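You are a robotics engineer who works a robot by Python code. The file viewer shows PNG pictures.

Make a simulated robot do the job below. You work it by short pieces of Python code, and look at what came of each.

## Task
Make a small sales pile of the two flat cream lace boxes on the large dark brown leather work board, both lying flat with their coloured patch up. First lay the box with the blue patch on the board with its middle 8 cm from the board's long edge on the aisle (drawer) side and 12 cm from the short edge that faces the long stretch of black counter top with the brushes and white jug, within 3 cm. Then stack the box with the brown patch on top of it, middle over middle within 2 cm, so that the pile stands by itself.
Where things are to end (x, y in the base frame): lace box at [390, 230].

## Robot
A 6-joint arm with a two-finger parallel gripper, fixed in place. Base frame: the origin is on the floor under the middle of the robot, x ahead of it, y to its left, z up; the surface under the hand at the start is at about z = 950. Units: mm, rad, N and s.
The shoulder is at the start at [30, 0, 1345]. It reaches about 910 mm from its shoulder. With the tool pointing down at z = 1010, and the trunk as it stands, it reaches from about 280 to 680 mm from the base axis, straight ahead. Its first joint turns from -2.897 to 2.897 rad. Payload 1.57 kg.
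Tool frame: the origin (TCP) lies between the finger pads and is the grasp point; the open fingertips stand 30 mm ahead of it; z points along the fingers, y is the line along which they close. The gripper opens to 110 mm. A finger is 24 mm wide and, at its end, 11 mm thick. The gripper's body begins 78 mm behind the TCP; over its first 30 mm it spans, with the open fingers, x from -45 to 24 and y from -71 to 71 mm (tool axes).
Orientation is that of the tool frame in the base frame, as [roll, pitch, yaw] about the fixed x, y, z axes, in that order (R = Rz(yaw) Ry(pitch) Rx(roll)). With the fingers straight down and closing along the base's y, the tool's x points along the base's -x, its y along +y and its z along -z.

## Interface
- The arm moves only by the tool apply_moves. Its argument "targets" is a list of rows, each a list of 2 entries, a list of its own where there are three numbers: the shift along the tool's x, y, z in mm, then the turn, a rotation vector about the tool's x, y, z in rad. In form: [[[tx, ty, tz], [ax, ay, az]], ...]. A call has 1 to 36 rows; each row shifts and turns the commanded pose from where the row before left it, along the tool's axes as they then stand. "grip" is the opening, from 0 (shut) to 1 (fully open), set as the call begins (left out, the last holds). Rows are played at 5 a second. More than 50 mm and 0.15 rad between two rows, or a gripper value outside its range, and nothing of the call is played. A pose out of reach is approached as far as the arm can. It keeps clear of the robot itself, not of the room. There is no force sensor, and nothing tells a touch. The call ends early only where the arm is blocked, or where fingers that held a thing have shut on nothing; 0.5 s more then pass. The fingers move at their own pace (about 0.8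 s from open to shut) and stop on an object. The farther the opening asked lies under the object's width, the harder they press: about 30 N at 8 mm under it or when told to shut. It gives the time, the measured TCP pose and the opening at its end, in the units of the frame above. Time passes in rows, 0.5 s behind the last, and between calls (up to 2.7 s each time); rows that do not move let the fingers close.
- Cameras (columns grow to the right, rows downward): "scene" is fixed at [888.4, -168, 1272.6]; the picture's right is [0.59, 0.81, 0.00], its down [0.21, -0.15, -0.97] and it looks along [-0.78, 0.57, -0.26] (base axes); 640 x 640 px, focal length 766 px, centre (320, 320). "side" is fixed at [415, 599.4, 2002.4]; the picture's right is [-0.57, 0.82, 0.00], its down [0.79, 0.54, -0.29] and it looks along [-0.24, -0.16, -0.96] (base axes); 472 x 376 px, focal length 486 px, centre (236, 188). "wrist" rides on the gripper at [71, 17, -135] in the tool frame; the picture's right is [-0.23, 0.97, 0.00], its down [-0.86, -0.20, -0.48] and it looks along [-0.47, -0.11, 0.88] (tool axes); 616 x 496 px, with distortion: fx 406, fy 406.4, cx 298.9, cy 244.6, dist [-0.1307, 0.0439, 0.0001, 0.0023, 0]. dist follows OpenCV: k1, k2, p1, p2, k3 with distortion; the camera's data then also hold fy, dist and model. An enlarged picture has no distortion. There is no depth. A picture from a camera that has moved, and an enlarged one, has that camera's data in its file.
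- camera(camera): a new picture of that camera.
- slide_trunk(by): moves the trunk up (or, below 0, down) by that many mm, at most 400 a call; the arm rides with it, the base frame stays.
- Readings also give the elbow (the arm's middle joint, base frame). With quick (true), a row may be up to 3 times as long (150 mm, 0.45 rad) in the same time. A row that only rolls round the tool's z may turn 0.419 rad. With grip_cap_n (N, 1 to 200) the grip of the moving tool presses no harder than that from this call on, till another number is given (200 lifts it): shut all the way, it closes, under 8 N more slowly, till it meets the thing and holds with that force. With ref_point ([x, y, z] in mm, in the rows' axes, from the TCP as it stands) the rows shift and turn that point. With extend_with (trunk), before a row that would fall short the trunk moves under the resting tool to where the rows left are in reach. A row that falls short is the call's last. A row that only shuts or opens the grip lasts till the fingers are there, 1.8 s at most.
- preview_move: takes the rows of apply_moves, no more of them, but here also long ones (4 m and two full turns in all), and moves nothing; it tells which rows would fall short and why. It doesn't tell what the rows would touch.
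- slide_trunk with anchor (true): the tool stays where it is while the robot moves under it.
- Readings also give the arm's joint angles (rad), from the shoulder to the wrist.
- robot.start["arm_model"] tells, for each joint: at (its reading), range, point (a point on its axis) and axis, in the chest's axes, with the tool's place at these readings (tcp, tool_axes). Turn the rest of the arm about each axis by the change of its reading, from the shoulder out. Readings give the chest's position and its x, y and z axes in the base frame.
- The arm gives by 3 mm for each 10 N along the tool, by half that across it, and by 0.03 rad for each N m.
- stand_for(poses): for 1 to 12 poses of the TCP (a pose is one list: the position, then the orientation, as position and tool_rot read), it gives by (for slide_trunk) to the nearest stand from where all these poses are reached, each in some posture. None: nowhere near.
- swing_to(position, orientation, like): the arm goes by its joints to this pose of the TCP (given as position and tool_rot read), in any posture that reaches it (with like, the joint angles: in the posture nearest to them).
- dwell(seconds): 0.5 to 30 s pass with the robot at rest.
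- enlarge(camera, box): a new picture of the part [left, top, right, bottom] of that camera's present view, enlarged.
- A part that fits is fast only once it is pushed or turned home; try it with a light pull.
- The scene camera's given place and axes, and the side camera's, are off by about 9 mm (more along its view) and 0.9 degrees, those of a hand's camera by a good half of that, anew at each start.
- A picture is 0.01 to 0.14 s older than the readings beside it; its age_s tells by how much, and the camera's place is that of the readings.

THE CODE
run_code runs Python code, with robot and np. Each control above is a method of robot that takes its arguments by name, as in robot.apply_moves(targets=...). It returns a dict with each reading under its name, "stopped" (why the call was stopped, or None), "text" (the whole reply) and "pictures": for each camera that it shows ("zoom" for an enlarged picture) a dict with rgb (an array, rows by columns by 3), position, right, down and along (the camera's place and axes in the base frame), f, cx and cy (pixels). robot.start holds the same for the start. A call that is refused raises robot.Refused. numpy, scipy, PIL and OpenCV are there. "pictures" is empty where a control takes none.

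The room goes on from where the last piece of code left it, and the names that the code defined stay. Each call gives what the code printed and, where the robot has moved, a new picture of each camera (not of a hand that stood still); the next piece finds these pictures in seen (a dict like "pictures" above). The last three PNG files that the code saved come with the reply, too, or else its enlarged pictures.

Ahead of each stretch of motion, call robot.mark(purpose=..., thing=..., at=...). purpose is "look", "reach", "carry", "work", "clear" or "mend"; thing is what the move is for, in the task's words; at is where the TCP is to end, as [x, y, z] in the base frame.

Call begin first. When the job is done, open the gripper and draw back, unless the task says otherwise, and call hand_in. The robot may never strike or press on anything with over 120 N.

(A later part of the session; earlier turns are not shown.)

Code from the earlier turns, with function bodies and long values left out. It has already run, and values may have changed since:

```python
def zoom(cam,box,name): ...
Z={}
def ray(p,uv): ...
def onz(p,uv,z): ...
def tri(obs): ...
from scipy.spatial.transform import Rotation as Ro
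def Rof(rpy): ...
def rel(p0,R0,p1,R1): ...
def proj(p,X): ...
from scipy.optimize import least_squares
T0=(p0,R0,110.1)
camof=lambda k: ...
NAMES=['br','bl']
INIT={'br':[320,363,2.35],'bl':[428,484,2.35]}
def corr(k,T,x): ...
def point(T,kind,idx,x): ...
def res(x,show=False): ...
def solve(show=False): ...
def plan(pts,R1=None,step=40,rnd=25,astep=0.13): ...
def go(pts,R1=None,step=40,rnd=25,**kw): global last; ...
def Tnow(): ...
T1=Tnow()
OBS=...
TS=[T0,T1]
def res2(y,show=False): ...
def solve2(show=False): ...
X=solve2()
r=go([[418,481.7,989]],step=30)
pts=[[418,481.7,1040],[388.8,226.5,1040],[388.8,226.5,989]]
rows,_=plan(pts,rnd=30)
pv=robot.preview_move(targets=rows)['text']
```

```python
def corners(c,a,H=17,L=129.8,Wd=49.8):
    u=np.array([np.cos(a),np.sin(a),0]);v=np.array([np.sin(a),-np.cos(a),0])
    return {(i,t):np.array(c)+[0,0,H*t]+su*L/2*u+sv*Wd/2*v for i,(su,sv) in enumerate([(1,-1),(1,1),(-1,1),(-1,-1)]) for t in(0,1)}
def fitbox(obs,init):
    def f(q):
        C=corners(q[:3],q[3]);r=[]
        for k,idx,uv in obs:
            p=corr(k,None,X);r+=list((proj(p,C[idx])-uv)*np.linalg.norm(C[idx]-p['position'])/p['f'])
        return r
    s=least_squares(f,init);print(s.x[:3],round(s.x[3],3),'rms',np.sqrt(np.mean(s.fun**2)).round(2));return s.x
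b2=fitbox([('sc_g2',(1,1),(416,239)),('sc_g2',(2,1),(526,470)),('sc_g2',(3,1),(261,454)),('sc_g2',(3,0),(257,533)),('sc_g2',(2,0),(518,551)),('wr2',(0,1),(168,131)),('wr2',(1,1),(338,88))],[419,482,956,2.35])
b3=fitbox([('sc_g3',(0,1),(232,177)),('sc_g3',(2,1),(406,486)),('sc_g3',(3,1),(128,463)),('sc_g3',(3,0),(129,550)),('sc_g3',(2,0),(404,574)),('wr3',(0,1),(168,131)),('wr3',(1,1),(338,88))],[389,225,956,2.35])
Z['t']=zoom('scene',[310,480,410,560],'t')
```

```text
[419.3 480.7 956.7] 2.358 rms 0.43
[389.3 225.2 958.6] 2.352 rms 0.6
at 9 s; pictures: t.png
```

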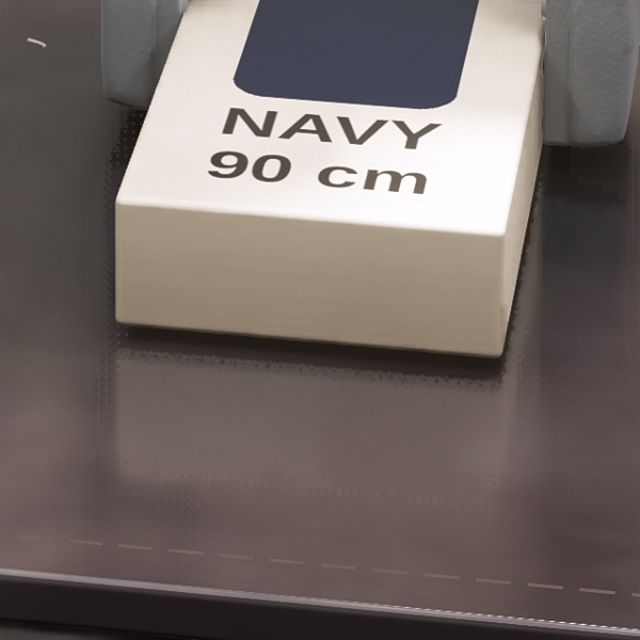

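```python
robot.mark(purpose='carry',thing='lace box with the blue patch',at=[389,226.5,987])
go([[388.8,226.5,986.7]])
robot.mark(purpose='clear',thing='lace box with the blue patch',at=[389,226.5,987])
last=robot.apply_moves(targets=[[[0,0,0],[0,0,0]]],grip=0.73);print(last['width'])
Z['sc_g4']=zoom('scene',[300,400,440,540],'sc_g4')
if last['width']>72:
    robot.mark(purpose='reach',thing='lace box with the brown patch',at=[313,362,987.5])
    go([[388.8,226.5,1035],[313,362,1035],[313,362,987.5]],rnd=22,step=36)
Z['sc_g5']=zoom('scene',[310,370,480,540],'sc_g5')
Z['wr5']=zoom('wrist',[80,0,540,370],'wr5')
```

```text
time: 9.2
position: [389.4, 224.5, 989.5]
tool_rot: [-3.141, 0.0, 2.351]
width: 48.4
joint angles: [-0.56, 0.922, 0.0, 1.916, -0.091, 0.351, 1.264]
elbow: [278.0, 156.6, 1524.4]
joints allow a turn about the tool's z of: [1.745, -4.189]
trunk travel left (down, up): [-338.0, 252.0]
chest position: [-1.0, 0.7, 1343.9]
chest axes: [[1.0, 0.0, 0.0003], [0.0, 1.0, 0.0002], [-0.0003, -0.0002, 1.0]] None 
cmd [388.8 226.5 986.7]
80.1
time: 12.7
position: [312.9, 361.7, 987.7]
tool_rot: [-3.139, 0.002, 2.351]
width: 80.1
joint angles: [-0.908, 0.97, 0.0, 1.777, -0.119, 0.459, 1.585]
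elbow: [217.2, 237.7, 1508.6]
joints allow a turn about the tool's z of: [1.396, -4.538]
trunk travel left (down, up): [-338.0, 252.0]
chest position: [-0.8, 0.9, 1343.8]
chest axes: [[1.0, 0.0, 0.0001], [0.0, 1.0, 0.0], [-0.0001, 0.0, 1.0]] None 
cmd [313.  362.  987.5]
at 13 s; pictures: scene, wrist, side, sc_g4.png, sc_g5.png, wr5.png
```

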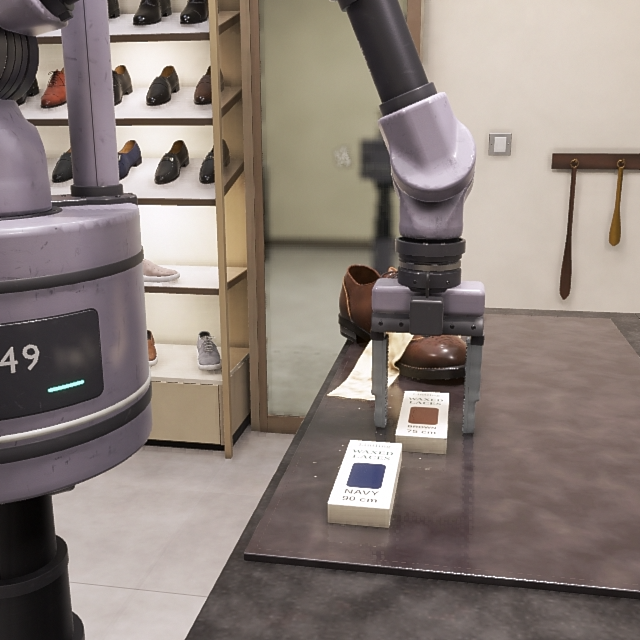

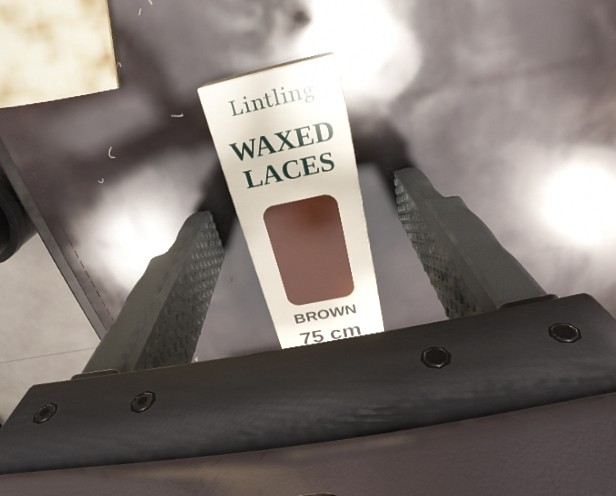

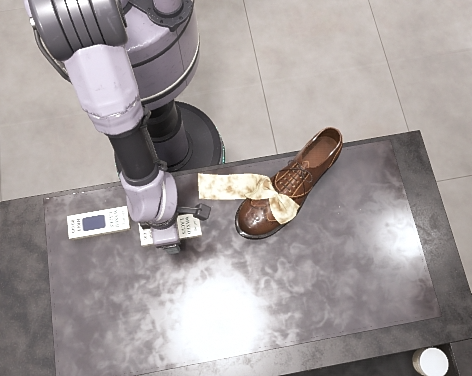

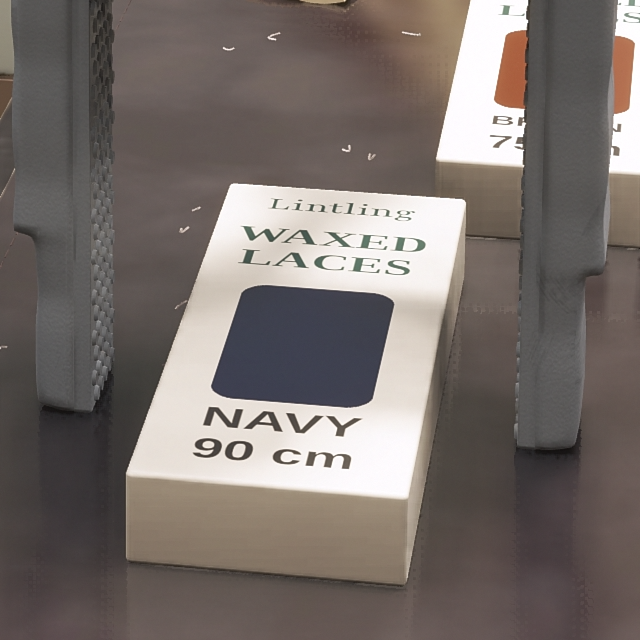

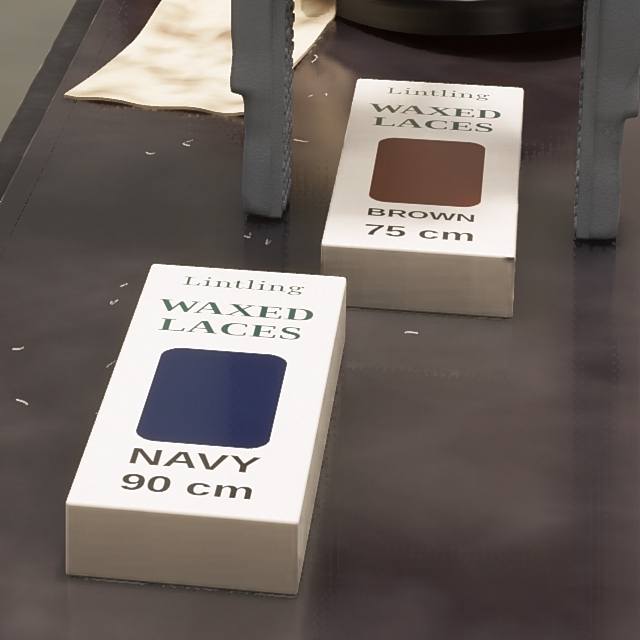

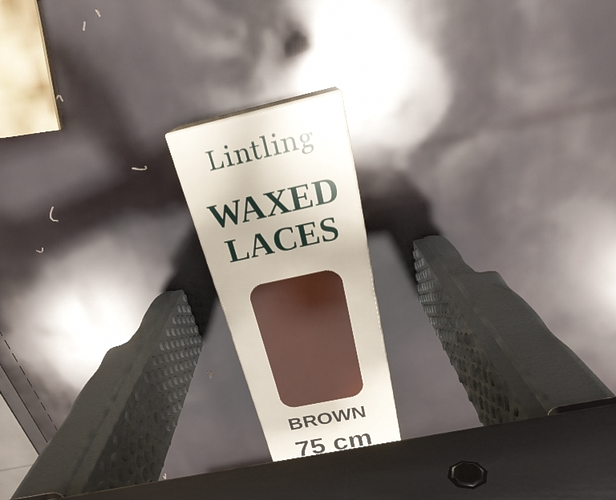

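```python
b5=fitbox([('sc_g5',(0,1),(151,264)),('sc_g5',(1,1),(346,277)),('sc_g5',(2,1),(300,523)),('sc_g5',(3,1),(65,503)),('sc_g5',(3,0),(66,574)),('sc_g5',(2,0),(298,594))],[389,225,956,2.35])
robot.mark(purpose='reach',thing='lace box with the brown patch',at=[313,362,987.5])
last=robot.apply_moves(targets=[[[0,0,0],[0,0,0]]],grip=0,grip_cap_n=15);print(last['position'],last['width'])
if 44<last['width']<53:
    robot.mark(purpose='carry',thing='lace box with the brown patch',at=[389,226,1003.5])
    go([[313,362,1040],[388.8,226.3,1040],[388.8,226.3,1003.5]],rnd=20,step=32)
Z['sc_g6']=zoom('scene',[300,400,440,540],'sc_g6')
Z['wr6']=zoom('wrist',[80,0,540,370],'wr6')
```

```text
[390.2 224.4 957.4] 2.354 rms 0.16
[312.8, 361.5, 987.7] 48.1
time: 17.3
position: [389.2, 225.5, 1005.4]
tool_rot: [-3.141, 0.0, 2.351]
width: 48.2
joint angles: [-0.562, 0.88, 0.0, 1.932, -0.098, 0.382, 1.258]
elbow: [273.4, 152.1, 1534.5]
joints allow a turn about the tool's z of: [1.745, -4.189]
trunk travel left (down, up): [-338.0, 252.0]
chest position: [-1.2, 0.7, 1343.9]
chest axes: [[1.0, 0.0, 0.0004], [0.0, 1.0, 0.0001], [-0.0004, -0.0001, 1.0]] None 
cmd [ 388.8  226.3 1003.5]
at 17 s; pictures: scene, wrist, side, sc_g6.png, wr6.png
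```

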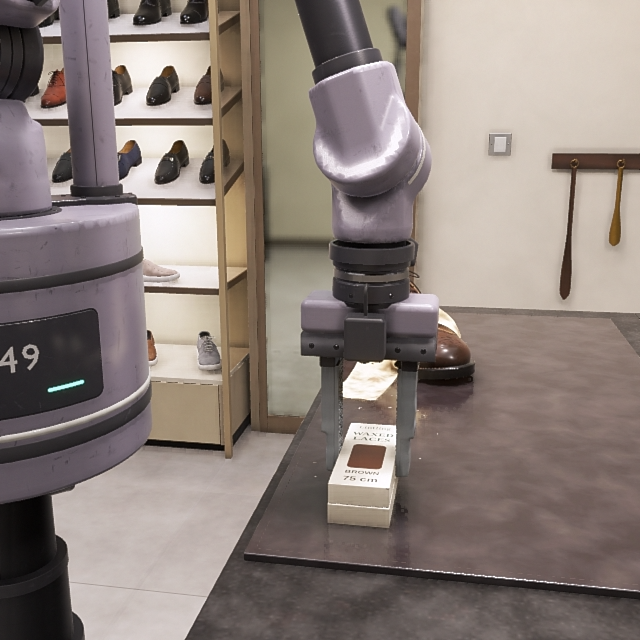

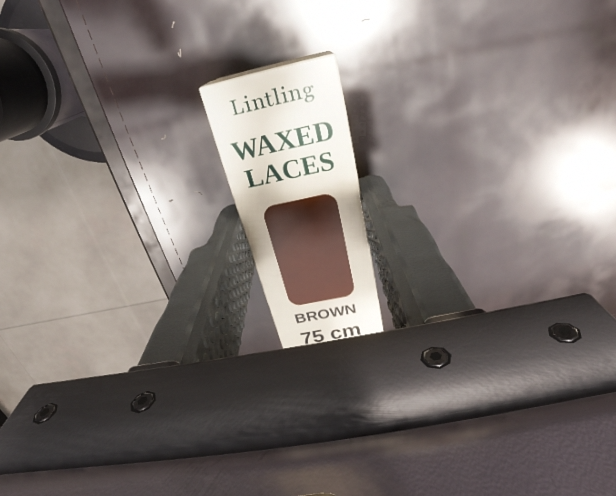

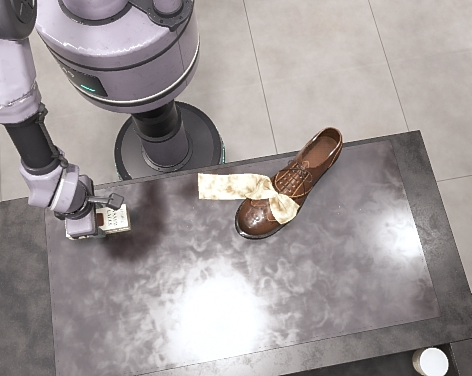

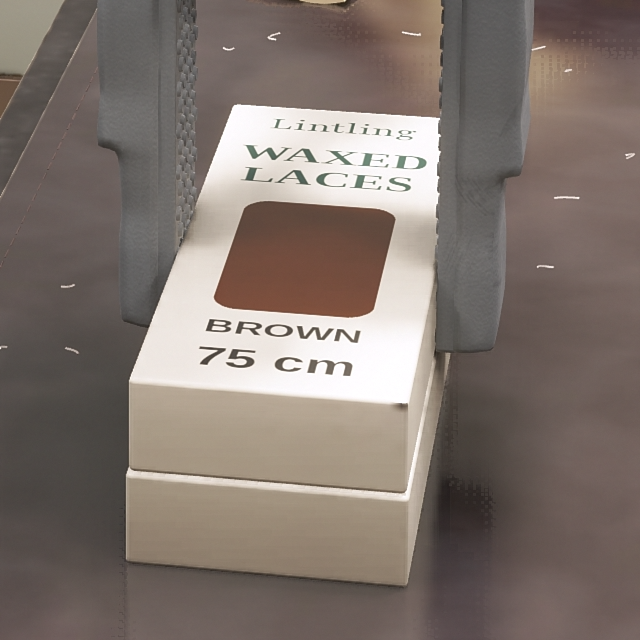

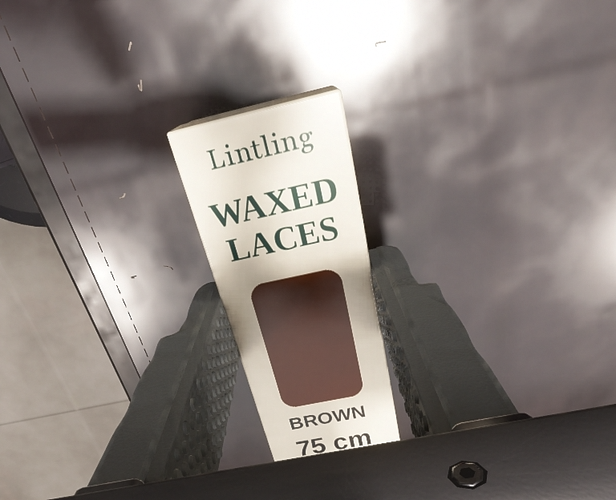

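```python
robot.mark(purpose='clear',thing='lace box with the brown patch',at=[389,226,1150])
last=robot.apply_moves(targets=[[[0,0,0],[0,0,0]]],grip=1.0);print(last['position'],last['width'])
if last['width']>70:
    go([[388.8,226.3,1150]])
Z['sc_g7']=zoom('scene',[300,400,440,540],'sc_g7')
Z['si7']=zoom('side',[30,170,160,274],'si7')
```

```text
[389.9, 225.4, 1005.0] 109.9
time: 20.1
position: [389.9, 226.6, 1149.3]
tool_rot: [3.14, 0.002, 2.351]
width: 109.9
joint angles: [-0.562, 0.525, 0.0, 1.967, -0.197, 0.752, 1.157]
elbow: [205.4, 106.4, 1623.2]
joints allow a turn about the tool's z of: [1.745, -4.189]
trunk travel left (down, up): [-338.0, 252.0]
chest position: [-0.6, 0.9, 1343.8]
chest axes: [[1.0, 0.0, -0.0001], [0.0, 1.0, 0.0], [0.0001, 0.0, 1.0]] None 
cmd [ 388.8  226.3 1150. ]
at 20 s; pictures: scene, wrist, side, sc_g7.png, si7.png
```

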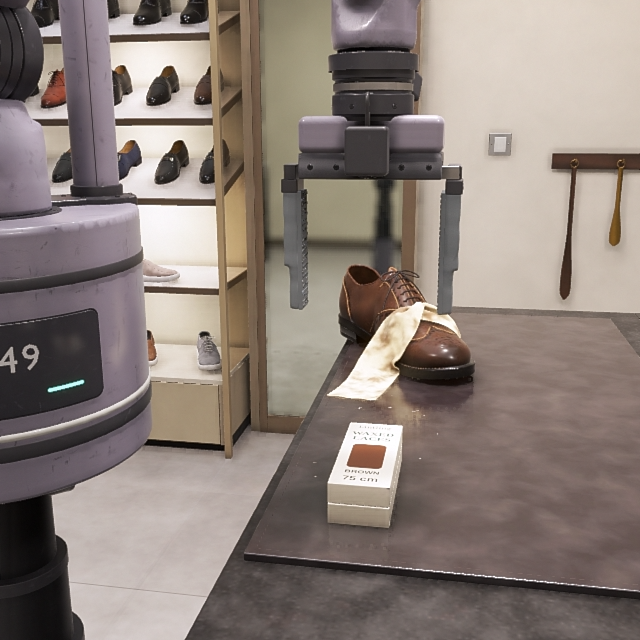

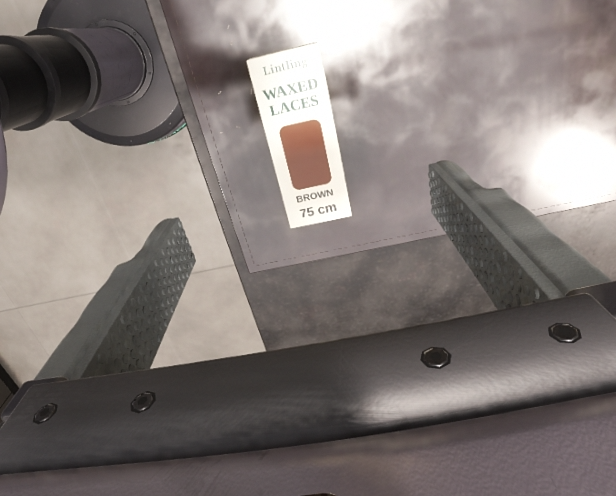

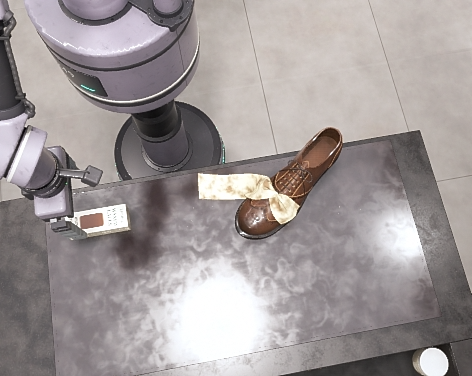

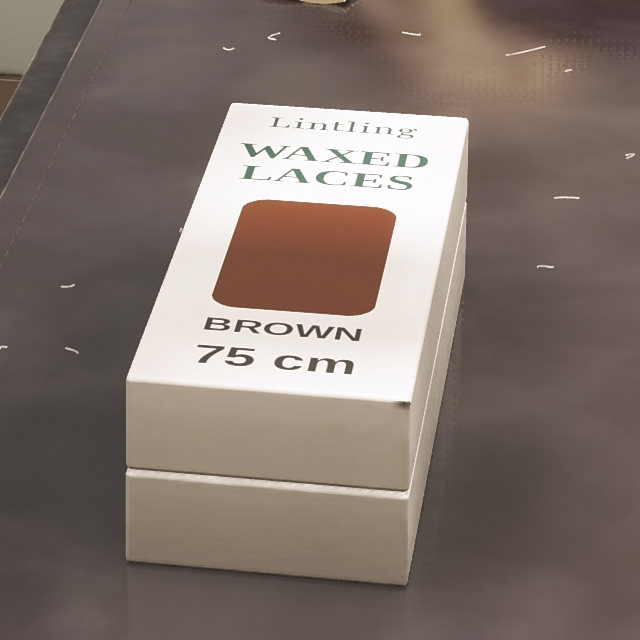

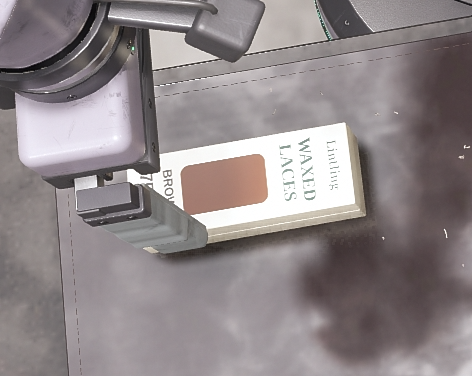

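```python
b7=fitbox([('sc_g7',(0,1),(231,102)),('sc_g7',(1,1),(468,118)),('sc_g7',(2,1),(411,402)),('sc_g7',(3,1),(126,379)),('sc_g7',(3,0),(127,467)),('sc_g7',(2,0),(408,491)),('si7',(0,1),(345,123)),('si7',(1,1),(357,204))],[389,225,973,2.35])
u=np.array([np.cos(2.354),np.sin(2.354)]);v=np.array([u[1],-u[0]])
for b in(b5,b7):
    d=b[:2]-X[22:24];print('from long edge',round(d@v,1),'from short edge',round(d@u,1))
print('offset',np.linalg.norm(b5[:2]-b7[:2]))
```

```text
[389.2 225.6 974.8] 2.351 rms 0.35
from long edge 79.8 from short edge 118.5
from long edge 79.8 from short edge 120.1
offset 1.5682184850965273
at 20 s; pictures: none, as the robot has not moved
```

Request:
hand_in()

```text
Handed in.
```

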